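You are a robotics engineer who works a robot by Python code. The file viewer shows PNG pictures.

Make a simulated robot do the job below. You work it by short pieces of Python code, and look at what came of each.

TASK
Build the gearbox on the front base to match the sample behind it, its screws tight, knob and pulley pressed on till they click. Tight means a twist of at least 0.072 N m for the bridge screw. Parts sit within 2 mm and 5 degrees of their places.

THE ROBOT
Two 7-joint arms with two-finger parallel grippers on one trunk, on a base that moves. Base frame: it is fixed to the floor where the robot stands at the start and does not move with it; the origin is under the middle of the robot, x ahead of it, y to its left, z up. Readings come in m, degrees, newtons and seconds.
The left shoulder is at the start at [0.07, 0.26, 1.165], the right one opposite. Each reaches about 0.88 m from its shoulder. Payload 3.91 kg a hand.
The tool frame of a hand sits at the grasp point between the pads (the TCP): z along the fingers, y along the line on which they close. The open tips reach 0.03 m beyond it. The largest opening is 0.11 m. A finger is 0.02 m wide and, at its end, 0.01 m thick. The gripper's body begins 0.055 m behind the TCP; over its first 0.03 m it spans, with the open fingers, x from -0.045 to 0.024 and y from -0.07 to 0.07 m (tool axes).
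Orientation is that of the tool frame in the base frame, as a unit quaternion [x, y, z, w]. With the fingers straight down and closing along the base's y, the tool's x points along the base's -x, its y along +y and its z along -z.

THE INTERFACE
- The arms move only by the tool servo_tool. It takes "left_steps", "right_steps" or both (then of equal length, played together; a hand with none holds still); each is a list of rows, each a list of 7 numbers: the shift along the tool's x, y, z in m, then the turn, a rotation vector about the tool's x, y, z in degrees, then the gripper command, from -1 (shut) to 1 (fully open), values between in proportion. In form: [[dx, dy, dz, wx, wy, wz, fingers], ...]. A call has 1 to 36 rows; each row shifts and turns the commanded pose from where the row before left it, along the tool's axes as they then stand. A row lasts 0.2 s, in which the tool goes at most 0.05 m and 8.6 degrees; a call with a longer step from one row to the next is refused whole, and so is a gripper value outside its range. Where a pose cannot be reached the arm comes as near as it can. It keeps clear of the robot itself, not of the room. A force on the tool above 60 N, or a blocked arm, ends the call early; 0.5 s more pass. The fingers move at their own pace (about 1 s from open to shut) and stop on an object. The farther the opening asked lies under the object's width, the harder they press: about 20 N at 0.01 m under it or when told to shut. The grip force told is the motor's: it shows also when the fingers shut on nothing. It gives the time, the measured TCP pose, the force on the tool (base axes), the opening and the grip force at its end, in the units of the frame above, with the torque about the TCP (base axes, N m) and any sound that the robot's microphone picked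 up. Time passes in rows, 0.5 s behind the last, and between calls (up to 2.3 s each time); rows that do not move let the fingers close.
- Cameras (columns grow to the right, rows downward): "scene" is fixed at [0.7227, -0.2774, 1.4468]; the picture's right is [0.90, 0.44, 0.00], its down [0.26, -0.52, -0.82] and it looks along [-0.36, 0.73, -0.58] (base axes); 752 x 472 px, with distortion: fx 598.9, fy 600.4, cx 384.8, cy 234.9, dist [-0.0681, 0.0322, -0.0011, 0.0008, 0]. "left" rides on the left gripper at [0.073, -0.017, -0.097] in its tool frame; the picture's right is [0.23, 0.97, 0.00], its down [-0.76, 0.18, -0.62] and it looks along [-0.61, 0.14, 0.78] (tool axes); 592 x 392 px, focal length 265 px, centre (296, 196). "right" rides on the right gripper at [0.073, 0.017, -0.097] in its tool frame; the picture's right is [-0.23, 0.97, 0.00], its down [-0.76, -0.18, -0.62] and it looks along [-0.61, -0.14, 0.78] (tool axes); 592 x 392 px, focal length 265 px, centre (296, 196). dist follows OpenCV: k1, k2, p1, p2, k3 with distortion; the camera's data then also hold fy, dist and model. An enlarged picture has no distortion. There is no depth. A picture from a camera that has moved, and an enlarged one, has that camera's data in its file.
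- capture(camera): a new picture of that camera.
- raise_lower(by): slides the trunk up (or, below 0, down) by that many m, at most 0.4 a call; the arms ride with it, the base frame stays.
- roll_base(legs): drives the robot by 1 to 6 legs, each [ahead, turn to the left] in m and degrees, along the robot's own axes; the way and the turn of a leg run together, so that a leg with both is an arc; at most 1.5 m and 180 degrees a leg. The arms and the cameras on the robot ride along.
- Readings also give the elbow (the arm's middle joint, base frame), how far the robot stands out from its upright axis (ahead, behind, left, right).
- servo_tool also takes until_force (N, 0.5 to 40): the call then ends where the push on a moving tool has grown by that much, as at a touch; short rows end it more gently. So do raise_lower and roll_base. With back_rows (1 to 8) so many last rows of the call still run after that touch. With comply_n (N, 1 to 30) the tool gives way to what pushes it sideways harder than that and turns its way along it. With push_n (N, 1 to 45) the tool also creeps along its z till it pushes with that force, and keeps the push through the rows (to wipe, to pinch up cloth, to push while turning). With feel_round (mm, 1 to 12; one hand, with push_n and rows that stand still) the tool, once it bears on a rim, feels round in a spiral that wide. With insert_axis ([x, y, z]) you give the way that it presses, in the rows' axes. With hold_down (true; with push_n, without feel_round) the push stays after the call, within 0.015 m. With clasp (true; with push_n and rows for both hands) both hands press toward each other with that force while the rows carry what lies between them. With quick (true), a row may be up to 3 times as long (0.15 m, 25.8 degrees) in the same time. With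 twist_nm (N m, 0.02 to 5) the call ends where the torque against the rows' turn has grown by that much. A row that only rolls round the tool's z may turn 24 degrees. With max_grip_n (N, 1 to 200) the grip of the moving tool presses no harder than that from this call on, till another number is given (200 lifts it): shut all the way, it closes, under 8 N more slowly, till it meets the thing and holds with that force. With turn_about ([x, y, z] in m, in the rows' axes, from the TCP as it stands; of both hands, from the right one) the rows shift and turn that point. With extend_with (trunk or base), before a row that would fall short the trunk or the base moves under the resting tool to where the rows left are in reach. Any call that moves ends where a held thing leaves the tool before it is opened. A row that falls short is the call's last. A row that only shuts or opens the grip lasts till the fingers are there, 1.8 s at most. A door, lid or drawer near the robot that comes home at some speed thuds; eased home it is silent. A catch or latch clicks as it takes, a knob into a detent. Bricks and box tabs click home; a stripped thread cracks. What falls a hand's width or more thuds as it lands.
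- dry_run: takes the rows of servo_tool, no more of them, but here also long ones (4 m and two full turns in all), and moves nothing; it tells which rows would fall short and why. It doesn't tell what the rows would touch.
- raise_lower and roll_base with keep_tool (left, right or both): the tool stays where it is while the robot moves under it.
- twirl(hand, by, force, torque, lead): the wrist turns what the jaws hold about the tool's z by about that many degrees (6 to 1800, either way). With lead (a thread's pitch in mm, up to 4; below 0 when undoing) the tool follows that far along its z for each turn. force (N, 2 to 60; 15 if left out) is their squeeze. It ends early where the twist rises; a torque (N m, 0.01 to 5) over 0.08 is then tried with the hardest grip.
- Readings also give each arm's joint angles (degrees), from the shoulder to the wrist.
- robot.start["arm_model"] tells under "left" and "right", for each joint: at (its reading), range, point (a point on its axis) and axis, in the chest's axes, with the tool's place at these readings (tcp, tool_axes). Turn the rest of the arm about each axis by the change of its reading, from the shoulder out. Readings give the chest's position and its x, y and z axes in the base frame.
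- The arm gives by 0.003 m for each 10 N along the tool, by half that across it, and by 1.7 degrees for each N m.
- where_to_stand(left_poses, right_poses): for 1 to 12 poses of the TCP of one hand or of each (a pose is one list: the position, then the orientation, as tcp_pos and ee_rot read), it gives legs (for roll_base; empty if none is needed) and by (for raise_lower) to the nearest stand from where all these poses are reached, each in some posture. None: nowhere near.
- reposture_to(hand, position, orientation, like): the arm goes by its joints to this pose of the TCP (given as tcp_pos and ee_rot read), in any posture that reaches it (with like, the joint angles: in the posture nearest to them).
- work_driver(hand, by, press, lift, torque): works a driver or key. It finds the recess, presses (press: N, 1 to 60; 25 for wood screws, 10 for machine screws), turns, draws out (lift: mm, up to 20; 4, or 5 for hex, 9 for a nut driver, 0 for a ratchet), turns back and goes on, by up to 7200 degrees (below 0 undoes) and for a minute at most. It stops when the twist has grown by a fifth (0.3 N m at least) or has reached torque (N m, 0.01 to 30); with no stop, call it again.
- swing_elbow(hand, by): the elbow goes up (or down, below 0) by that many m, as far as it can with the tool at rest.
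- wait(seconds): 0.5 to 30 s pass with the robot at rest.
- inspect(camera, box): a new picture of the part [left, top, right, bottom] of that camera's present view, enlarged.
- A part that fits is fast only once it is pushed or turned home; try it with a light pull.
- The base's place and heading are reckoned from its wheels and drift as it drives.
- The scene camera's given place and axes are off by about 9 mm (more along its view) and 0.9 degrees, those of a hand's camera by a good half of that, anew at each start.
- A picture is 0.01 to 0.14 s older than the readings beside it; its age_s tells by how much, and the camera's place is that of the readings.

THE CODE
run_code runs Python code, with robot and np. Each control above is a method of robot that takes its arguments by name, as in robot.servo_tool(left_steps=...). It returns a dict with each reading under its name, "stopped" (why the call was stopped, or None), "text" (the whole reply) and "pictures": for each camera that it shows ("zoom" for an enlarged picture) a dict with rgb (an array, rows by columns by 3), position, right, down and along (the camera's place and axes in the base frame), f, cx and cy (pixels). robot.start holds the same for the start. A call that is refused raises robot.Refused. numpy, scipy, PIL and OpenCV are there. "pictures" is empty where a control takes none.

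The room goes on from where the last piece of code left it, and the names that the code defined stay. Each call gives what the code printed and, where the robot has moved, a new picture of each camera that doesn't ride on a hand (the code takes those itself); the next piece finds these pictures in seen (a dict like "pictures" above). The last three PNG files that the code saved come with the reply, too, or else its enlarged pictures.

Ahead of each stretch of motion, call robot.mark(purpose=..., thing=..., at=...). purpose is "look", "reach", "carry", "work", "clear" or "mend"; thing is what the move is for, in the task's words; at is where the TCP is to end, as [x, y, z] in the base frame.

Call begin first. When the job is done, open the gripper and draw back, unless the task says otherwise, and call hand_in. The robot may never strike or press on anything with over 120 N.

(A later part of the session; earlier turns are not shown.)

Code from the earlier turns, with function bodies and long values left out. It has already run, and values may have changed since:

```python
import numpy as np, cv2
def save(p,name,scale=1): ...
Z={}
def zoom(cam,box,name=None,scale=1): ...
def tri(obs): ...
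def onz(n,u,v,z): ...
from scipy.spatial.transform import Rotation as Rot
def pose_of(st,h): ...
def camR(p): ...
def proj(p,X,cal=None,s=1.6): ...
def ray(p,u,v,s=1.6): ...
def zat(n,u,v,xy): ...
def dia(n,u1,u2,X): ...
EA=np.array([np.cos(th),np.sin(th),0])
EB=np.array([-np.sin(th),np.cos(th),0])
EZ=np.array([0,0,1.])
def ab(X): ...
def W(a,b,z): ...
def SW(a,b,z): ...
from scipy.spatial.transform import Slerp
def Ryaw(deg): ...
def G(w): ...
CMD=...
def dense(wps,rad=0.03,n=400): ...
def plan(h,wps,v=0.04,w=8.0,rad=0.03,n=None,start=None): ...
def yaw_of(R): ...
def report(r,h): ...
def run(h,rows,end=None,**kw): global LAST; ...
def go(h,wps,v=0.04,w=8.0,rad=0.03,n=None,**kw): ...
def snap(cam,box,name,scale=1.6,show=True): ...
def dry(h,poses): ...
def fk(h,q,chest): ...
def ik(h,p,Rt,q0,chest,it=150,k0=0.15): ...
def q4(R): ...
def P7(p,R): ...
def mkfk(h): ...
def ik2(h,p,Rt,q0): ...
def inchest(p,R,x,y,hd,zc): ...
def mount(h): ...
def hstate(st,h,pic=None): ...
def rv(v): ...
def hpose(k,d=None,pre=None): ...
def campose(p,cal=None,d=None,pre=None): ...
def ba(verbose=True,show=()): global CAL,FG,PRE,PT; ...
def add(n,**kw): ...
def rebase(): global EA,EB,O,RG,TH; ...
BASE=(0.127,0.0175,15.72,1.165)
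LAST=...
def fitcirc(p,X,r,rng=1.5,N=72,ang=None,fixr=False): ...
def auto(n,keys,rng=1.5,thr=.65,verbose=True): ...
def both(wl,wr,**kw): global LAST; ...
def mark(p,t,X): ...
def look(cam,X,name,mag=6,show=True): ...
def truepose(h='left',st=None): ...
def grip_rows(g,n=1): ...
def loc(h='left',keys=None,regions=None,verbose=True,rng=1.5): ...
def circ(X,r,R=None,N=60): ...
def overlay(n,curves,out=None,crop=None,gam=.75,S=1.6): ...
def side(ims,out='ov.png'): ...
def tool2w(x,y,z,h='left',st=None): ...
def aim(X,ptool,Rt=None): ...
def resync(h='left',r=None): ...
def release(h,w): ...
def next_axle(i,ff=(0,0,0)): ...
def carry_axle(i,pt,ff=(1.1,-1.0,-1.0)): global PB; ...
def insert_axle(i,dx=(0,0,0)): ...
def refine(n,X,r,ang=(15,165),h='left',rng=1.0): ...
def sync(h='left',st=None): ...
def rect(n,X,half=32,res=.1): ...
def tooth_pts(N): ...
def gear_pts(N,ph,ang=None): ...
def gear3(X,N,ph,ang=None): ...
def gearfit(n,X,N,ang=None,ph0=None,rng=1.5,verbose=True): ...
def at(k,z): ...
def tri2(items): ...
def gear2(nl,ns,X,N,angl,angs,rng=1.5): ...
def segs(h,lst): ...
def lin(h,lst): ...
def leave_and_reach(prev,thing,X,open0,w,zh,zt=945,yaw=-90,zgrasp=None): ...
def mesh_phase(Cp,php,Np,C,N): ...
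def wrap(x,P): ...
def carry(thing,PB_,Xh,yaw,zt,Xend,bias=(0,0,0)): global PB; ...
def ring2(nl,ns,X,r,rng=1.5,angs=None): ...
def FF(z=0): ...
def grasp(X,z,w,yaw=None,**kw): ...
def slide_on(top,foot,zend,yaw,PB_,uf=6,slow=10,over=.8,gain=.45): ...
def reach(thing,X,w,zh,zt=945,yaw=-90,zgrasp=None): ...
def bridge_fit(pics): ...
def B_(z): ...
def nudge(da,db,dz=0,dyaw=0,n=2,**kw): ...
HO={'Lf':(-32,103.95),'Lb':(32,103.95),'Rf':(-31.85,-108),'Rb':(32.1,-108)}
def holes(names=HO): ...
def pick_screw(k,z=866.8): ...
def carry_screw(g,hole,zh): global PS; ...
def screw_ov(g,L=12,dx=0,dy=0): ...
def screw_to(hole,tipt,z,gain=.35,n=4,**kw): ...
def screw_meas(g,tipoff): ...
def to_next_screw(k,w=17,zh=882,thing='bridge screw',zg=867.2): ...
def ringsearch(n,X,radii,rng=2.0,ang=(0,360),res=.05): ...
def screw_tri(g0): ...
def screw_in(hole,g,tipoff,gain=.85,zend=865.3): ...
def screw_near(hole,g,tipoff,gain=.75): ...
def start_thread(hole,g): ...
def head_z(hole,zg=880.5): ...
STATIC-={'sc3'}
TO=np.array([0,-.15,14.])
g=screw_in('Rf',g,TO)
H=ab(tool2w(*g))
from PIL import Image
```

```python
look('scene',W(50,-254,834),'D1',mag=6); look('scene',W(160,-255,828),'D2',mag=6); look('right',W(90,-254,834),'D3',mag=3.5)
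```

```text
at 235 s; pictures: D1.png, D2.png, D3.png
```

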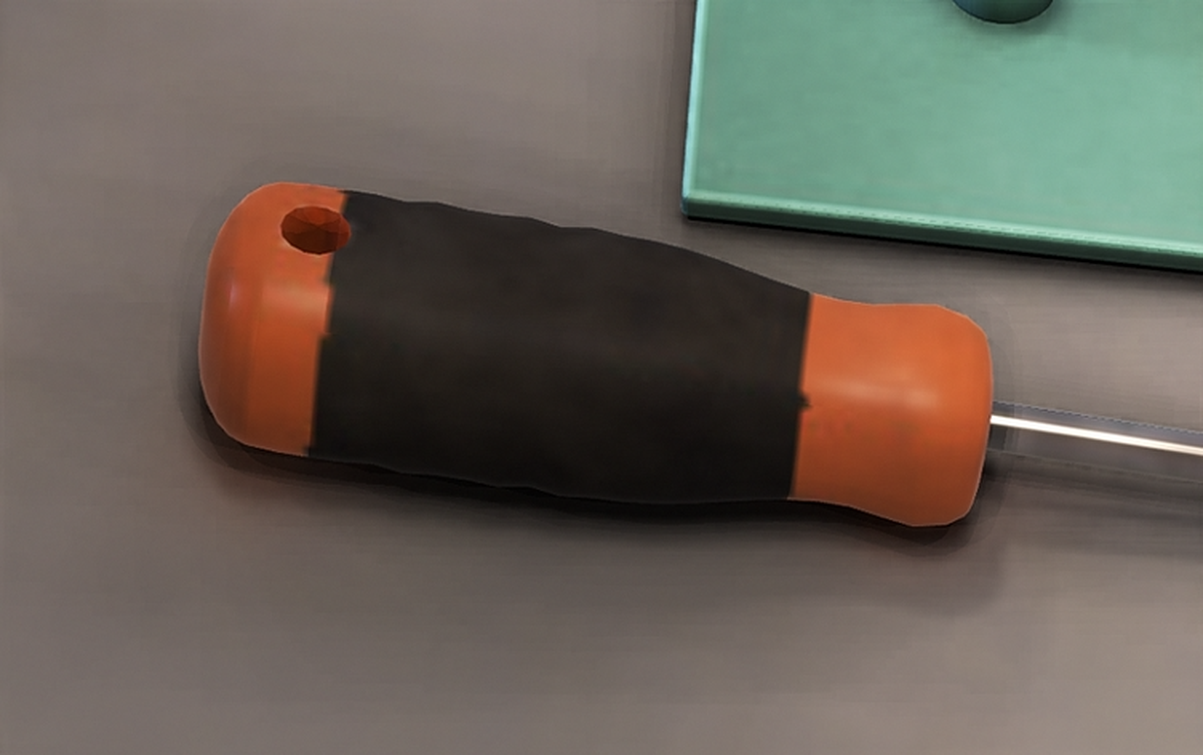

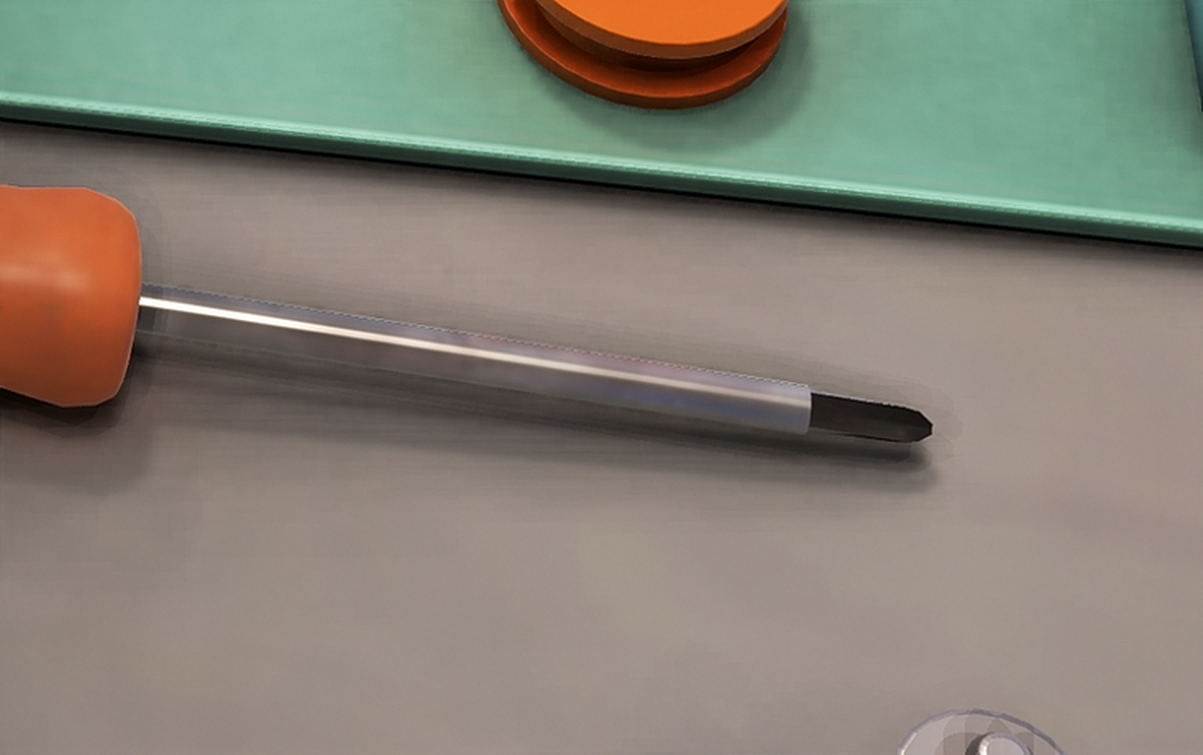

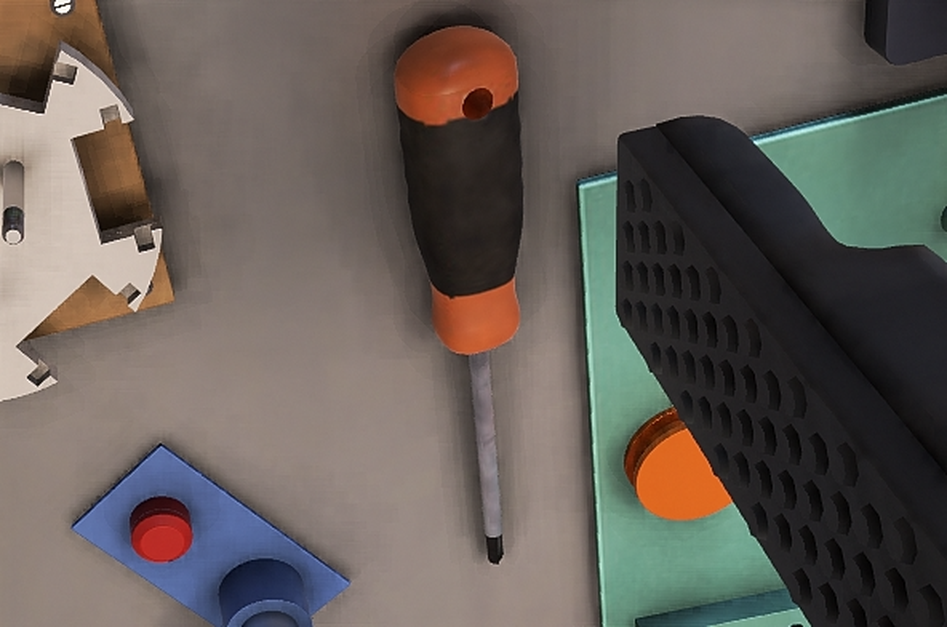

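```python
print('tip',[ (ab(x).round(1),e) for x,e in [tri([('D2',932,430),('D3',496,563)])]])
print('hole',[ (ab(x).round(1),e) for x,e in [tri([('D1',315,230),('D3',478,102)])]])
print('blackstart',[ (ab(x).round(1),e) for x,e in [tri([('D2',810,409),('D3',494,538)])]])
def plane(n,u0,v0,u1,v1):
    o,d0=ray(Z[n],u0,v0); o,d1=ray(Z[n],u1,v1); nn=np.cross(d0,d1); return o,nn/np.linalg.norm(nn)
o1,n1=plane('D1',320,322,925,415); o3,n3=plane('D3',457,75,496,560)
for a_ in [0,50,82,100,200]:
    X=np.linalg.solve(np.array([n1,n3,EA]),[n1@o1,n3@o3,EA@W(a_,0,0)]); print(a_,ab(X).round(1))
def Rhand(xdir,zdir):
    z=np.array(zdir,float); z/=np.linalg.norm(z); x=np.array(xdir,float); x-=z*(x@z); x/=np.linalg.norm(x); return np.c_[x,np.cross(z,x),z]
def ikw(h,X,R,q0,zc=None):
    return ik2(h,*inchest(X,R,*BASE[:3],zc or BASE[3]),q0)
def elb(e,zc=None):
    Rb=Rot.from_euler('z',BASE[2],degrees=True).as_matrix(); return ab(Rb@e+[BASE[0],BASE[1],zc or BASE[3]])
def ikpath(h,poses,q0,zc=None,n=6,verbose=True):
    q=np.array(q0,float); p,R=poses[0]; worst=99; tot=0
    for p1,R1 in poses[1:]:
        sl=Slerp([0,1],Rot.from_matrix([R,R1]))
        for i in range(1,n+1):
            q1,e,m,el=ikw(h,p+(p1-p)*i/n,sl(i/n).as_matrix(),q,zc); worst=min(worst,m if e<1 else -e); tot+=np.abs(q1-q).sum(); q=q1
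        if verbose: print('  ',ab(p1).round(0),q.round(0),'err',round(e,1),'margin',round(m,1),'worst',round(worst,1),'elbow',elb(el,zc).round(0))
        p,R=p1,R1
    return q,worst,tot
qR=LAST['right_joint angles']; qL=LAST['left_joint angles']
for yaw in [0,180]:
    for psi in [45,70,90,110]:
        zd=np.cos(np.radians(psi))*EA+np.sin(np.radians(psi))*EB
        Rh=Rhand(EZ*(1 if yaw==0 else -1),zd)
        poses=[tuple(CMD['right'][:2])]+([(W(0,-300,1050),Ryaw(90))] if yaw else [])+[(W(82,-254,930),Ryaw(yaw)),(W(82,-254,854),Ryaw(yaw)),(W(82,-254,950),Ryaw(yaw)),(W(60,-230,1020),Rh)]
        print('yaw',yaw,'psi',psi); q,wv,tot=ikpath('right',poses,qR); print('   total',round(tot))
```

```text
tip [(array([ 202.9, -255.5,  824.2]), [np.float64(0.3), np.float64(0.3)])]
hole [(array([  12.3, -248.4,  849.8]), [np.float64(0.1), np.float64(0.1)])]
blackstart [(array([ 187.3, -256. ,  827.6]), [np.float64(1.0), np.float64(1.0)])]
0 [   0.  -250.   834.4]
50 [  50.  -251.2  831.7]
82 [  82.  -252.   829.9]
100 [ 100.  -252.5  829. ]
200 [ 200.  -254.9  823.6]
yaw 0 psi 45
   [  82. -254.  930.] [ 119.   -9. -129.   94.  -45.   25. -170.] err 0.0 margin 2.5 worst 2.5 elbow [ -17. -439. 1325.]
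   [  82. -254.  854.] [ 108.  -10. -131.   91.  -46.   18. -172.] err 0.0 margin 0.2 worst 0.2 elbow [   5. -433. 1263.]
   [  82. -254.  950.] [ 121.   -9. -128.   95.  -44.   28. -169.] err 0.0 margin 2.9 worst 0.2 elbow [ -25. -440. 1341.]
   [  60. -230. 1020.] [  48.   26.  -82.  131.   27.  -46. -145.] err 0.0 margin 12.6 worst 0.2 elbow [ -96. -656.  932.]
   total 676
yaw 0 psi 70
   [  82. -254.  930.] [ 119.   -9. -129.   94.  -45.   25. -170.] err 0.0 margin 2.5 worst 2.5 elbow [ -17. -439. 1325.]
   [  82. -254.  854.] [ 108.  -10. -131.   91.  -46.   18. -172.] err 0.0 margin 0.2 worst 0.2 elbow [   5. -433. 1263.]
   [  82. -254.  950.] [ 121.   -9. -128.   95.  -44.   28. -169.] err 0.0 margin 2.9 worst 0.2 elbow [ -25. -440. 1341.]
   [  60. -230. 1020.] [  58.   34.  -78.  122.   -2.  -12. -116.] err 0.0 margin 21.7 worst 0.2 elbow [ -84. -708.  995.]
   total 586
yaw 0 psi 90
   [  82. -254.  930.] [ 119.   -9. -129.   94.  -45.   25. -170.] err 0.0 margin 2.5 worst 2.5 elbow [ -17. -439. 1325.]
   [  82. -254.  854.] [ 108.  -10. -131.   91.  -46.   18. -172.] err 0.0 margin 0.2 worst 0.2 elbow [   5. -433. 1263.]
   [  82. -254.  950.] [ 121.   -9. -128.   95.  -44.   28. -169.] err 0.0 margin 2.9 worst 0.2 elbow [ -25. -440. 1341.]
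   [  60. -230. 1020.] [  65.   34.  -81.  110.   -9.   17. -112.] err 0.0 margin 33.8 worst 0.2 elbow [ -63. -705. 1030.]
   total 552
yaw 0 psi 110
   [  82. -254.  930.] [ 119.   -9. -129.   94.  -45.   25. -170.] err 0.0 margin 2.5 worst 2.5 elbow [ -17. -439. 1325.]
   [  82. -254.  854.] [ 108.  -10. -131.   91.  -46.   18. -172.] err 0.0 margin 0.2 worst 0.2 elbow [   5. -433. 1263.]
   [  82. -254.  950.] [ 121.   -9. -128.   95.  -44.   28. -169.] err 0.0 margin 2.9 worst 0.2 elbow [ -25. -440. 1341.]
   [  60. -230. 1020.] [  73.   28.  -87.   95.  -12.   45. -112.] err 0.0 margin 48.6 worst 0.2 elbow [ -30. -673. 1065.]
   total 530
yaw 180 psi 45
   [   0. -300. 1050.] [ 117.  -16. -147.   48.   84.  112. -151.] err 164.1 margin 0.0 worst -193.7 elbow [ -17. -399. 1302.]
   [  82. -254.  930.] [ 110.  -23. -134.   57.   84.  115. -172.] err 360.6 margin 0.0 worst -360.6 elbow [ -19. -354. 1258.]
   [  82. -254.  854.] [ 101.  -23. -141.   51.   84.  115. -172.] err 387.5 margin 0.0 worst -387.5 elbow [  -7. -357. 1204.]
   [  82. -254.  950.] [ 112.  -23. -133.   58.   84.  115. -172.] err 353.7 margin 0.0 worst -387.5 elbow [ -23. -354. 1271.]
   [  60. -230. 1020.] [  78.   -3. -147.    2.   84.   40. -172.] err 328.4 margin 0.0 worst -387.5 elbow [  10. -489. 1062.]
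   total 906
yaw 180 psi 70
   [   0. -300. 1050.] [ 117.  -16. -147.   48.   84.  112. -151.] err 164.1 margin 0.0 worst -193.7 elbow [ -17. -399. 1302.]
   [  82. -254.  930.] [ 110.  -23. -134.   57.   84.  115. -172.] err 360.6 margin 0.0 worst -360.6 elbow [ -19. -354. 1258.]
   [  82. -254.  854.] [ 101.  -23. -141.   51.   84.  115. -172.] err 387.5 margin 0.0 worst -387.5 elbow [  -7. -357. 1204.]
   [  82. -254.  950.] [ 112.  -23. -133.   58.   84.  115. -172.] err 353.7 margin 0.0 worst -387.5 elbow [ -23. -354. 1271.]
   [  60. -230. 1020.] [  79.   -8. -147.    2.   84.   43. -172.] err 256.0 margin 0.0 worst -387.5 elbow [   9. -454. 1068.]
   total 966
yaw 180 psi 90
   [   0. -300. 1050.] [ 117.  -16. -147.   48.   84.  112. -151.] err 164.1 margin 0.0 worst -193.7 elbow [ -17. -399. 1302.]
   [  82. -254.  930.] [ 110.  -23. -134.   57.   84.  115. -172.] err 360.6 margin 0.0 worst -360.6 elbow [ -19. -354. 1258.]
   [  82. -254.  854.] [ 101.  -23. -141.   51.   84.  115. -172.] err 387.5 margin 0.0 worst -387.5 elbow [  -7. -357. 1204.]
   [  82. -254.  950.] [ 112.  -23. -133.   58.   84.  115. -172.] err 353.7 margin 0.0 worst -387.5 elbow [ -23. -354. 1271.]
   [  60. -230. 1020.] [  73.   -7.  -74.   17.   84.  115. -172.] err 220.5 margin 0.0 worst -387.5 elbow [   6. -446. 1064.]
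   total 848
yaw 180 psi 110
   [   0. -300. 1050.] [ 117.  -16. -147.   48.   84.  112. -151.] err 164.1 margin 0.0 worst -193.7 elbow [ -17. -399. 1302.]
   [  82. -254.  930.] [ 110.  -23. -134.   57.   84.  115. -172.] err 360.6 margin 0.0 worst -360.6 elbow [ -19. -354. 1258.]
   [  82. -254.  854.] [ 101.  -23. -141.   51.   84.  115. -172.] err 387.5 margin 0.0 worst -387.5 elbow [  -7. -357. 1204.]
   [  82. -254.  950.] [ 112.  -23. -133.   58.   84.  115. -172.] err 353.7 margin 0.0 worst -387.5 elbow [ -23. -354. 1271.]
   [  60. -230. 1020.] [  68.   -1.  -72.   39.   84.  115. -172.] err 160.7 margin 0.0 worst -387.5 elbow [  -0. -491. 1031.]
   total 838
at 235 s; pictures: none, as the robot has not moved
```

```python
print({k:ab(v).round(1) for k,v in PT.items()}); print(STATIC)
z=look('right',W(32.1,-108,880.2),'r1',mag=6); f=fitcirc(z,W(32.1,-108,880.2),4.6,2.5); print('Rb',ab(f[0]).round(2),f[1:])
z=look('right',PT['pulley'],'r2',mag=6); f=fitcirc(z,PT['pulley'],20,2.5,ang=(-170,-10),fixr=True); print('pulley',ab(f[0]).round(2),f[1:])
for k in ['k0','k1','k2','k3','k4']:
    print(k,proj(Z['D3'],PT[k]).round(0))
for yaw in [-180]:
    for psi in [70,90,110]:
        zd=np.cos(np.radians(psi))*EA+np.sin(np.radians(psi))*EB
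        Rh=Rhand(EZ*(1 if yaw==0 else -1),zd)
        poses=[tuple(CMD['right'][:2])]+([(W(0,-300,1050),Ryaw(-90))] if yaw else [])+[(W(82,-254,930),Ryaw(yaw)),(W(82,-254,854),Ryaw(yaw)),(W(82,-254,950),Ryaw(yaw)),(W(60,-230,1020),Rh)]
        print('yaw',yaw,'psi',psi); q,wv,tot=ikpath('right',poses,qR); print('   total',round(tot))
dry('right',[(W(82,-254,930),Ryaw(0)),(W(82,-254,854),Ryaw(0)),(W(82,-254,950),Ryaw(0)),(W(60,-230,1020),Rhand(EZ,EB))])
```

```text
{'H0': array([  0. ,  78. , 833.5]), 'H1': array([ -0. ,  42. , 833.5]), 'H2': array([ -0. ,   2. , 833.5]), 'H3': array([  0. , -36. , 833.5]), 'H4': array([  0. , -78. , 833.5]), 'PLf': array([-32. , 103.9, 866.6]), 'PLb': array([ 32. , 103.9, 866.6]), 'PRf': array([ -31.8, -108. ,  866.5]), 'PRb': array([  32.1, -108. ,  866.6]), 'red': array([105.8,  97.4, 846.8]), 'knob': array([134.4,  48. , 843.3]), 'green': array([103.6, -30.5, 857. ]), 'spM': array([176.5, 120.7, 841.3]), 'bLf': array([165.4,  95.9, 839.3]), 'bLb': array([229.4,  94.9, 839.3]), 'b0': array([196.9,  65.4, 839.3]), 'b1': array([196.3,  23.4, 839.3]), 'b2': array([195.7, -14.6, 839.3]), 'b3': array([195.1, -54.5, 839.3]), 'b4': array([194.6, -90.5, 839.3]), 'bRb': array([ 226.2, -117. ,  839.3]), 'a0': array([259.9, 111.1, 876.1]), 'a1': array([259.2,  75.2, 876.1]), 'a2': array([259. ,  39.2, 876.1]), 'a3': array([258.4,   3.2, 876.1]), 'a4': array([257.8, -32.9, 876.1]), 'sc1': array([ 256.4, -118.7,  841.2]), 'sc2': array([ 255.9, -154.6,  841.2]), 'slR': array([   0. , -125.9,  834.6]), 'slL': array([ -0.1, 122. , 834.6]), 'tip': array([ 202.4, -256.6,  825.7]), 'blue': array([ 102. , -174.6,  846.8]), 'yellow': array([ 102.8, -102.6,  846.9]), 'pulley': array([ 169.6, -189.4,  839.4]), 'spL': array([ 136.1, -150.9,  849.3]), 'spS':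 array([ 222. , -160.2,  833.2]), 'white': array([ 221.7, -196.9,  874.9]), 'bRf': array([ 162.2, -116.1,  839.4]), 'sc0': array([257. , -82.6, 841.2]), 'sc3': array([ 255.4, -190.6,  841.2]), 'k0': array([259.8, 111.1, 837.2]), 'k1': array([259.2,  75.1, 837.2]), 'k2': array([258.6,  39.2, 837.2]), 'k3': array([258. ,   3.3, 837.2]), 'k4': array([257.5, -32.7, 837.2]), 'pg': array([103.8, -30.5, 831.4]), 'pe': array([104.6,  33.3, 831.4]), 'pr': array([105.7,  97.6, 831.4]), 'py': array([ 102.7, -102.5,  831.4]), 'pb': array([ 101.8, -174.4,  831.4]), 'hLf': array([-32.4, 104.1, 872.6]), 'hLb': array([ 31.7, 104.1, 872.6]), 'hRf': array([ -31.8, -107.8,  872.6]), 'hRb': array([  32.3, -107.8,  872.6])}
{'pe', 'k1', 'pr', 'py', 'k0', 'pg', 'pb', 'hRf', 'k3', 'k4', 'k2', 'pulley'}
Rb [  32.15 -106.61  880.2 ] (np.float64(2.825494960026028), np.float64(0.9722222222222222))
pulley [ 169.99 -188.21  839.38] (np.float64(20.000193912543217), np.float64(0.9861111111111112))
k0 [1602.  470.]
k1 [1484.  493.]
k2 [1369.  516.]
k3 [1257.  538.]
k4 [1146.  559.]
yaw -180 psi 70
   [   0. -300. 1050.] [ 129.    5. -109.  115.  -59.   29.  -72.] err 0.0 margin 24.6 worst 15.2 elbow [ -55. -527. 1396.]
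   [  82. -254.  930.] [ 110.   -5. -115.   92.  -63.   19.    3.] err 0.0 margin 18.3 worst 15.2 elbow [   4. -465. 1283.]
   [  82. -254.  854.] [ 100.   -5. -116.   88.  -64.   11.    0.] err 0.0 margin 17.8 worst 15.2 elbow [  19. -463. 1215.]
   [  82. -254.  950.] [ 113.   -5. -115.   92.  -63.   22.    4.] err 0.0 margin 18.5 worst 15.2 elbow [  -2. -466. 1299.]
   [  60. -230. 1020.] [ 35.  22. -40. 122. -36. -14.  58.] err 0.0 margin 22.1 worst 15.2 elbow [-137. -642.  886.]
   total 727
yaw -180 psi 90
   [   0. -300. 1050.] [ 129.    5. -109.  115.  -59.   29.  -72.] err 0.0 margin 24.6 worst 15.2 elbow [ -55. -527. 1396.]
   [  82. -254.  930.] [ 110.   -5. -115.   92.  -63.   19.    3.] err 0.0 margin 18.3 worst 15.2 elbow [   4. -465. 1283.]
   [  82. -254.  854.] [ 100.   -5. -116.   88.  -64.   11.    0.] err 0.0 margin 17.8 worst 15.2 elbow [  19. -463. 1215.]
   [  82. -254.  950.] [ 113.   -5. -115.   92.  -63.   22.    4.] err 0.0 margin 18.5 worst 15.2 elbow [  -2. -466. 1299.]
   [  60. -230. 1020.] [ 51.  28. -56. 110. -32.  15.  61.] err 0.0 margin 34.5 worst 15.2 elbow [ -87. -677.  960.]
   total 677
yaw -180 psi 110
   [   0. -300. 1050.] [ 129.    5. -109.  115.  -59.   29.  -72.] err 0.0 margin 24.6 worst 15.2 elbow [ -55. -527. 1396.]
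   [  82. -254.  930.] [ 110.   -5. -115.   92.  -63.   19.    3.] err 0.0 margin 18.3 worst 15.2 elbow [   4. -465. 1283.]
   [  82. -254.  854.] [ 100.   -5. -116.   88.  -64.   11.    0.] err 0.0 margin 17.8 worst 15.2 elbow [  19. -463. 1215.]
   [  82. -254.  950.] [ 113.   -5. -115.   92.  -63.   22.    4.] err 0.0 margin 18.5 worst 15.2 elbow [  -2. -466. 1299.]
   [  60. -230. 1020.] [ 63.  25. -68.  94. -35.  42.  58.] err 0.0 margin 48.4 worst 15.2 elbow [ -42. -658. 1016.]
   total 644
every row is in reach
at 235 s; pictures: scene, r1.png, r2.png
```

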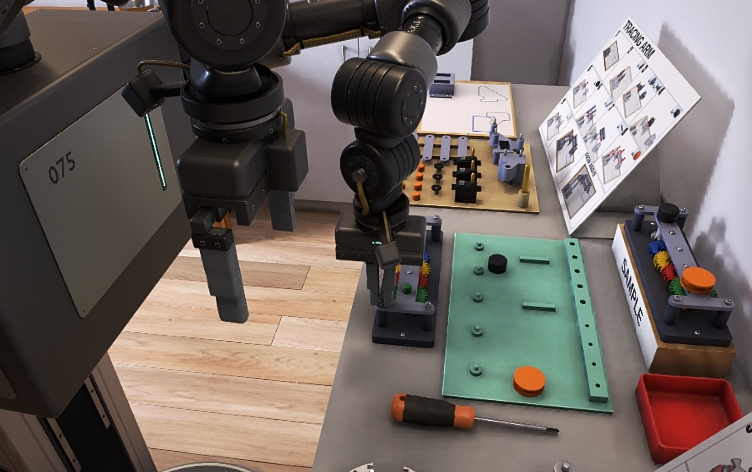

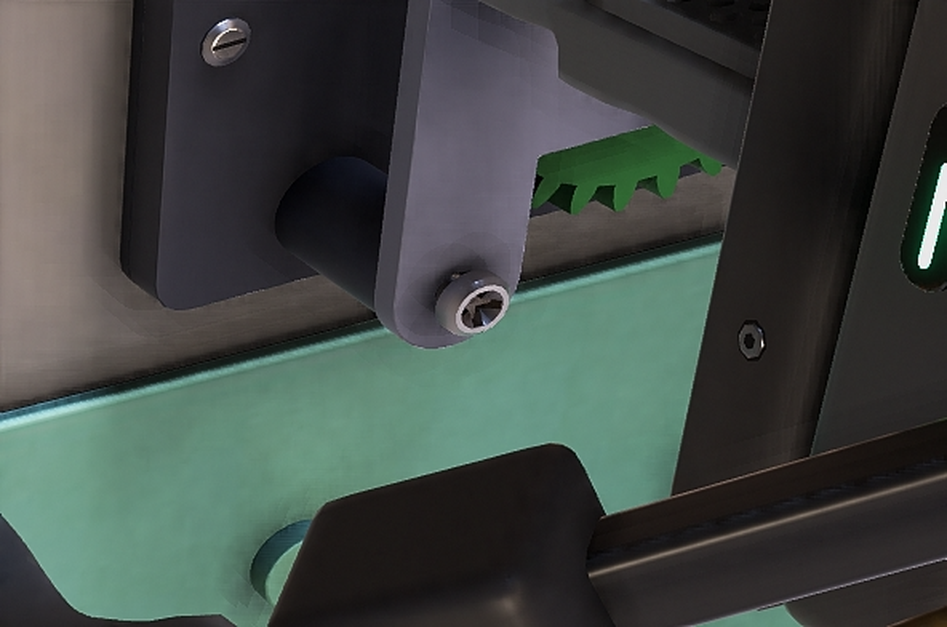

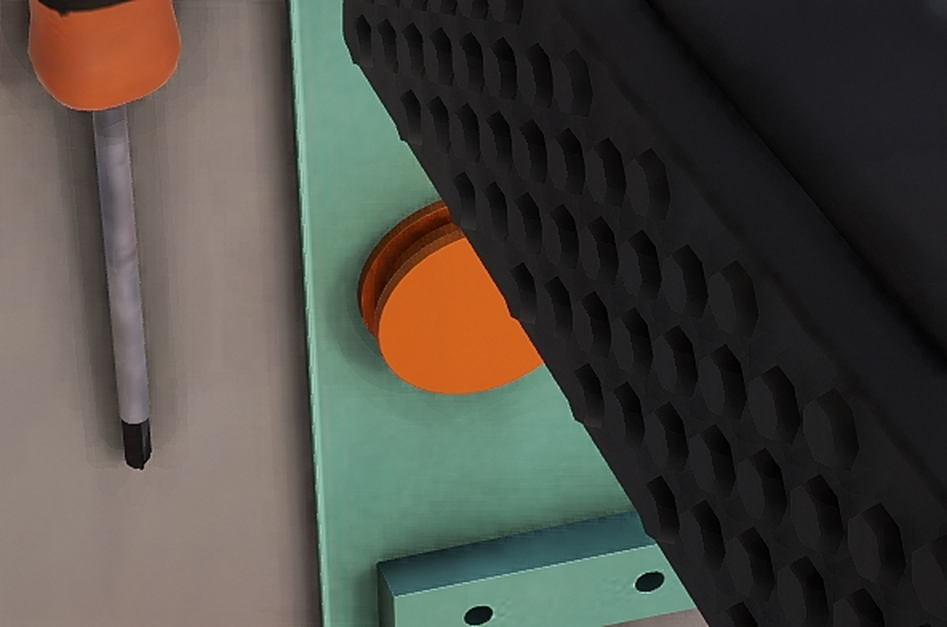

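```python
def Rpitch(R,deg): return Rot.from_rotvec(-np.radians(deg)*EB).as_matrix()@R   # + : fingers point forward
for pit in [-20,-10,0,10,20,30]:
    R=Rpitch(Ryaw(-1.4),pit); print('pitch',pit,'z',(R[:,2]@np.c_[EA,EB,EZ]).round(2))
    ikpath('right',[tuple(CMD['right'][:2]),(W(82,-254,832)-R[:,2]*.022,R)],qR)
print('left')
poses=[tuple(CMD['left'][:2]),(W(-32,-108,960),Ryaw(-270)),(W(20,-190,1150),Ryaw(-180)),(W(20,-190,1080),Ryaw(-180))]+[(W(*HO[k],1065),Ryaw(-180)) for k in ['Rb','Lb','Lf','Rf']]
for zc in [1.165,1.22]:
    print(zc); ikpath('left',poses,qL,zc=zc)
```

```text
pitch -20 z [-0.34 -0.   -0.94]
   [  90. -254.  853.] [ 108.  -17. -145.   73.  -31.   51. -172.] err 0.0 margin 0.0 worst 0.0 elbow [  -0. -398. 1248.]
pitch -10 z [-0.17  0.   -0.98]
   [  86. -254.  854.] [ 109.  -13. -138.   83.  -38.   34. -172.] err 0.0 margin 0.0 worst 0.0 elbow [   1. -416. 1262.]
pitch 0 z [ 0.  0. -1.]
   [  82. -254.  854.] [ 108.  -10. -130.   91.  -47.   17. -171.] err 0.0 margin 1.1 worst 1.1 elbow [   6. -435. 1260.]
pitch 10 z [ 0.17 -0.   -0.98]
   [  78. -254.  854.] [ 106.   -8. -124.   98.  -54.    1. -167.] err 0.0 margin 4.8 worst 4.8 elbow [  10. -445. 1251.]
pitch 20 z [ 0.34  0.   -0.94]
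   [  74. -254.  853.] [ 104.   -8. -121.  104.  -61.  -13. -161.] err 0.0 margin 10.6 worst 10.6 elbow [  13. -444. 1237.]
pitch 30 z [ 0.5  -0.   -0.87]
   [  71. -254.  851.] [ 102.  -11. -121.  108.  -67.  -26. -152.] err 0.0 margin 12.0 worst 12.0 elbow [  12. -426. 1225.]
left
1.165
   [ -32. -108.  960.] [ 119.   20. -115.  137.  -61.    9.  -63.] err 0.0 margin 6.9 worst 6.9 elbow [   4.  100. 1334.]
   [  20. -190. 1150.] [ 141.   11. -111.  110.  -62.   44.   14.] err 0.0 margin 21.8 worst 6.9 elbow [ -79.   45. 1452.]
   [  20. -190. 1080.] [ 133.   11. -111.  115.  -61.   33.   18.] err 0.0 margin 23.3 worst 6.9 elbow [ -40.   43. 1414.]
   [  32. -108. 1065.] [ 132.   22. -115.  121.  -63.   29.   11.] err 0.0 margin 20.9 worst 6.9 elbow [ -44.  117. 1399.]
   [  32.  104. 1065.] [ 143.   49. -132.  123.  -74.   28.  -21.] err 0.0 margin 9.6 worst 6.9 elbow [-136.  278. 1364.]
   [ -32.  104. 1065.] [ 149.   55. -130.  137.  -76.   29.  -12.] err 0.0 margin 6.7 worst 6.7 elbow [-171.  304. 1358.]
   [ -32. -108. 1065.] [ 134.   24. -109.  134.  -61.   28.   25.] err 0.0 margin 9.6 worst 4.1 elbow [ -54.  126. 1407.]
1.22
   [ -32. -108.  960.] [ 111.   19. -117.  136.  -62.   -0.  -65.] err 0.0 margin 8.5 worst 8.5 elbow [  28.   91. 1336.]
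   [  20. -190. 1150.] [ 135.   11. -111.  114.  -61.   35.   18.] err 0.0 margin 23.1 worst 8.5 elbow [ -48.   44. 1478.]
   [  20. -190. 1080.] [ 126.   10. -112.  118.  -60.   25.   20.] err 0.0 margin 23.7 worst 8.5 elbow [ -11.   37. 1432.]
   [  32. -108. 1065.] [ 125.   22. -116.  123.  -63.   21.   12.] err 0.0 margin 20.6 worst 8.5 elbow [ -15.  114. 1416.]
   [  32.  104. 1065.] [ 134.   52. -130.  125.  -73.   19.  -19.] err 0.0 margin 11.1 worst 8.5 elbow [-115.  287. 1382.]
   [ -32.  104. 1065.] [ 139.   57. -129.  140.  -74.   19.  -10.] err 0.0 margin 4.2 worst 4.2 elbow [-146.  310. 1380.]
   [ -32. -108. 1065.] [ 127.   22. -112.  137.  -60.   18.   26.] err 0.0 margin 7.3 worst 1.7 elbow [ -23.  113. 1428.]
at 235 s; pictures: none, as the robot has not moved
```

```python
STATIC.discard('hRf')
for u,v,zz in [(200,310,837),(805,396,832),(925,415,831.5),(993,424,831)]: print(ab(onz('D1',u,v,zz/1000)).round(1))
RP=Rpitch(Ryaw(-1.4),8)
GP=W(83.5,-253.7,832.1)      # grip point on the driver's axis
XP=GP-RP[:,2]*.0215          # TCP at the pick
print(ab(XP).round(1),ab(XP+RP[:,2]*.03).round(1))
DAX=(W(200,-256.6,825.9)-W(0,-251.7,836.7)); DAX/=np.linalg.norm(DAX)
dt=RP.T@DAX; print('driver axis in right tool',dt.round(3))
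def Rhold(psi,dt,down=-EZ):
    # right-hand orientation with the driver pointing along down, fingers heading psi
    zd=np.cos(np.radians(psi))*EA+np.sin(np.radians(psi))*EB
    return Rhand(down,zd)@Rhand(dt,[0,0,1]).T
RH=Rhold(90,dt); print((np.c_[EA,EB,EZ].T@RH).round(2))
HP=W(40,-215,1025); XH=HP-RH[:,2]*.0215
ikpath('right',[tuple(CMD['right'][:2]),(XP+EZ*.05,RP),(XP,RP),(XP+EZ*.06,RP),(XH,RH)],qR)
wl=[(W(-31.7,-108.2,945),Ryaw(-270),G(17)),(W(-10,-10,1090),Ryaw(-180),G(54))]
wr=[(W(-20,-305,1090),Rpitch(Ryaw(-2.5),3),G(90)),(XP+EZ*.09,RP,G(46)),(XP+EZ*.052,RP,G(44))]
g0=CMD['left'][2]; CMD['left'][2]=G(17); both(wl,wr,dry=True,v=.03); CMD['left'][2]=g0
```

```text
[  -2.3 -252.9  837. ]
[  76.5 -253.1  832. ]
[  92.  -253.9  831.5]
[ 100.8 -253.8  831. ]
[  80.5 -253.7  853.4] [  84.7 -253.7  823.7]
driver axis in right tool [-0.981 -0.     0.192]
[[-0.  1.  0.]
 [ 0. -0.  1.]
 [ 1.  0.  0.]]
   [  81. -254.  903.] [ 113.   -8. -124.   99.  -52.   10. -167.] err 0.0 margin 5.4 worst 5.4 elbow [  -3. -447. 1297.]
   [  81. -254.  853.] [ 107.   -9. -125.   96.  -52.    5. -168.] err 0.0 margin 3.8 worst 3.8 elbow [   9. -443. 1254.]
   [  81. -254.  913.] [ 115.   -8. -123.   99.  -52.   11. -166.] err 0.0 margin 5.7 worst 3.8 elbow [  -7. -448. 1305.]
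   [  40. -236. 1025.] [  63.   36.  -78.  115.  -11.   14. -112.] err 0.0 margin 29.2 worst 3.8 elbow [ -73. -715. 1024.]
15 every row is in reach
at 235 s; pictures: scene
```

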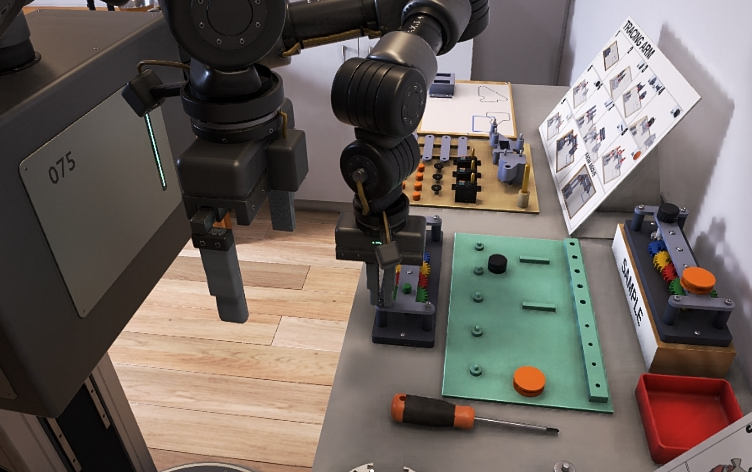

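```python
def Rx_(xdir,zdir):
    x=np.array(xdir,float); x/=np.linalg.norm(x); z=np.array(zdir,float); z-=x*(x@z); z/=np.linalg.norm(z); return np.c_[x,np.cross(z,x),z]
def Rhold(psi,dt,down=-EZ):
    zd=np.cos(np.radians(psi))*EA+np.sin(np.radians(psi))*EB
    return Rx_(down,zd)@Rx_(dt,[0,0,1]).T
GP=W(82.5,-253.7,832.1); XP=GP-RP[:,2]*.0215
wl=[(W(-31.7,-108.2,945),Ryaw(-270),G(17)),(W(-10,-10,1090),Ryaw(-180),G(54))]
wr=[(W(-20,-305,1090),Rpitch(Ryaw(-2.5),3),G(90)),(XP+EZ*.09,RP,G(46)),(XP+EZ*.052,RP,G(44))]
mark('clear','bridge screw',W(-31.7,-108.2,945))
run('left',release('left',17))
mark('reach','screwdriver',XP)
both(wl,wr,v=.03)
for k in HO: head_z(k)
snap('right',None,'P0')
```

```text
t=236.2 left ab=[ -32.5 -106.1  906.7] cmd=[ -31.9 -108.1  907.5] rot err(a,b,z)=[-0.17  0.05 -0.17] F(a,b,z)=[-0.3  0.2 -0.2] T=[0.01, 0.02, 0.0] w=16.8 gf=0.2 stop=None q=[101.1, 22.3, -103.8, 135.4, -75.6, 0.7, -64.7]
   > left_mean force: [0.2, -0.71, 0.69]
   > right_mean force: [-0.22, 0.11, -0.04]
   > left joints allow a turn about the tool's z of: [100.0, -230.0]
t=239.8 left ab=[ -10.8  -10.9 1089.3] cmd=[ -10.  -10. 1090.] rot err(a,b,z)=[ 0.02  0.11 -0.11] F(a,b,z)=[-0.2 -0.6 -1. ] T=[-0.01, 0.0, 0.05] w=53.9 gf=0.0 stop=None q=[138.1, 39.2, -112.9, 133.4, -71.2, 32.5, 5.3]
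   > left joints allow a turn about the tool's z of: [170.0, -160.0]
   > right joints allow a turn about the tool's z of: [340.0, -10.0]
t=239.8 right ab=[  80.4 -253.6  904.7] cmd=[  79.5 -253.7  905.4] rot err(a,b,z)=[ 0.27  0.38 -0.17] F(a,b,z)=[-0.6 -0.8 -0.2] T=[-0.01, 0.02, 0.0] w=44.2 gf=0.2 stop=None q=[109.0, -5.2, -117.2, 97.6, -60.0, 7.4, -169.6]
   > left joints allow a turn about the tool's z of: [170.0, -160.0]
   > right joints allow a turn about the tool's z of: [340.0, -10.0]
Lf head top z 880.57 side 0.65 score 1.13
Lb head top z 879.23 side 1.96 score 1.38
Rf head top z 882.53 side 1.49 score 1.92
Rb head top z 882.39 side 1.42 score 1.46
at 240 s; pictures: scene, P0.png
```

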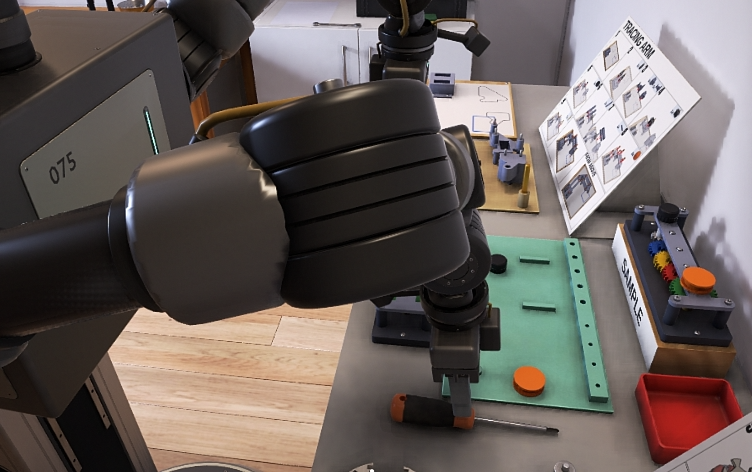

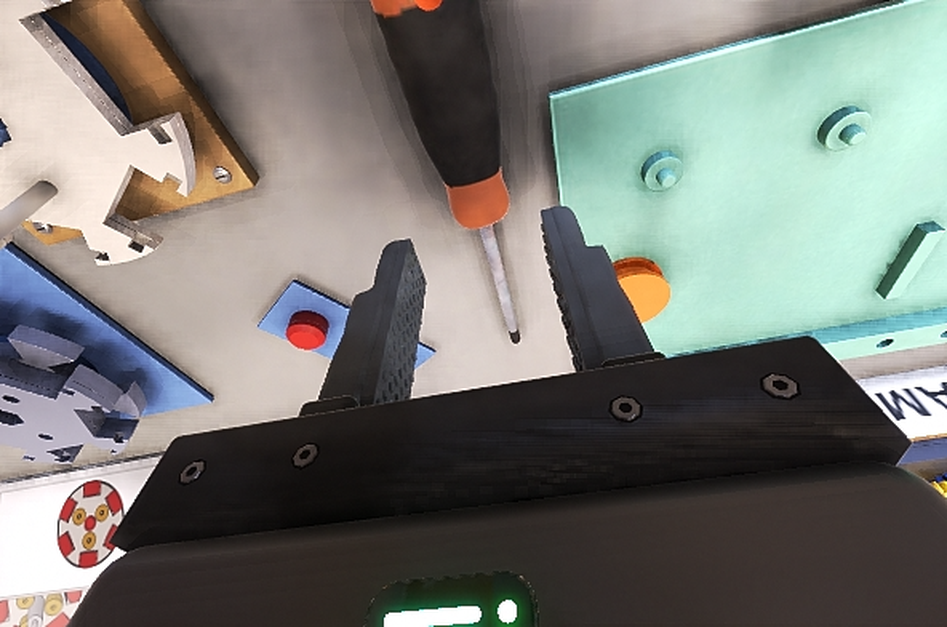

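```python
loc('right',keys=['pb','py','pg'],rng=2)
z=look('right',W(80,-253.7,832),'P1',mag=3)
z2=look('left',W(-32,-108,880),'P2',mag=5)
from PIL import ImageDraw
def dots(name,pts,out=None):
    im=Image.open(name+'.png').convert('RGB'); d=ImageDraw.Draw(im)
    for X in pts:
        u,v=proj(Z[name],X); d.ellipse([u-2,v-2,u+2,v+2],fill=(0,255,255))
    im.save((out or name)+'.png')
A0=W(0,-251.7,836.7)
pts=[A0+DAX*s/1000 for s in [40,76.5,82.5,92,100.8,150,202.6]]+[A0+DAX*.092+EB*.0143*k for k in(-1,1)]+[A0+DAX*.05+EB*.0172*k for k in(-1,1)]
dots('P1',pts)
```

```text
loc {'pb': 0.05, 'py': 0.05} d [ 1.42 -0.73 -0.57] [-0.11 -0.04 -0.  ]
true [  80.89 -253.92  904.77] - cmd [ 1.38 -0.22 -0.62] rot [ 0.12  0.32 -0.1 ]
at 240 s; pictures: P2.png, P1.png
```

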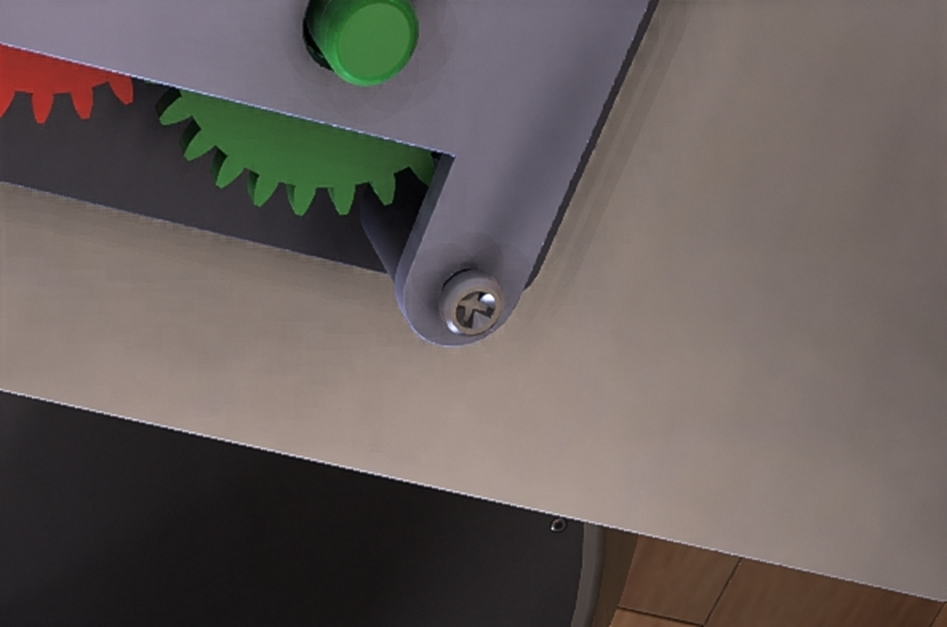

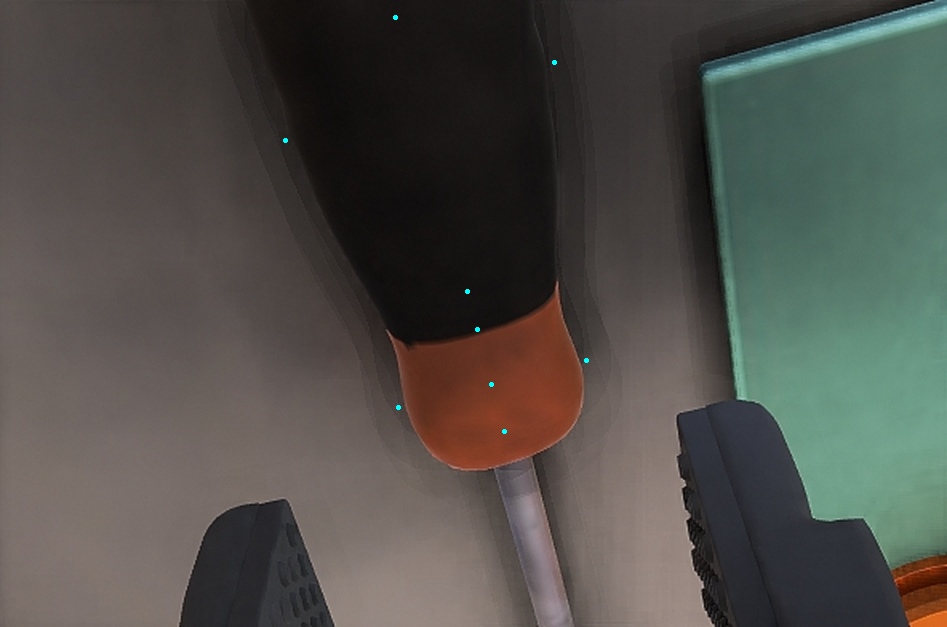

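```python
mark('reach','screwdriver',XP)
Xt=XP+(-0.8*EA+0.3*EZ)/1000
go('right',[(Xt,RP,G(44))],v=.016)
truepose('right')
CMD['right'][2]=-1.; run('right',grip_rows(-1),max_grip_n=200)
truepose('right')
snap('right',None,'P3'); look('scene',GP,'P4',mag=4)
```

```text
t=241.3 right ab=[  79.5 -253.2  852.4] cmd=[  78.7 -253.7  853.7] rot err(a,b,z)=[ 0.27  0.38 -0.17] F(a,b,z)=[ 0.2 -0.2  0. ] T=[-0.01, 0.02, -0.01] w=44.2 gf=0.1 stop=None q=[103.2, -6.5, -120.6, 95.4, -57.8, 2.5, -170.5]
   > right joints allow a turn about the tool's z of: [350.0, -10.0]
true [  79.51 -253.22  852.4 ] - cmd [ 0.8   0.48 -1.29] rot [ 0.27  0.38 -0.17]
t=242.1 right ab=[  79.8 -253.   852.3] cmd=[  78.7 -253.7  853.7] rot err(a,b,z)=[ 0.21  0.04 -0.17] F(a,b,z)=[ 0.1 -0.3  0.4] T=[-0.02, -0.02, -0.01] w=26.7 gf=19.4 stop=None q=[103.2, -6.6, -120.7, 95.4, -57.8, 2.3, -170.4]
   > left_mean force: [0.01, 0.19, 0.01]
   > right_mean force: [0.0, -0.09, 0.13]
   > right joints allow a turn about the tool's z of: [350.0, -10.0]
true [  79.79 -253.    852.3 ] - cmd [ 1.09  0.7  -1.39] rot [ 0.21  0.04 -0.17]
at 242 s; pictures: scene, P3.png, P4.png
```

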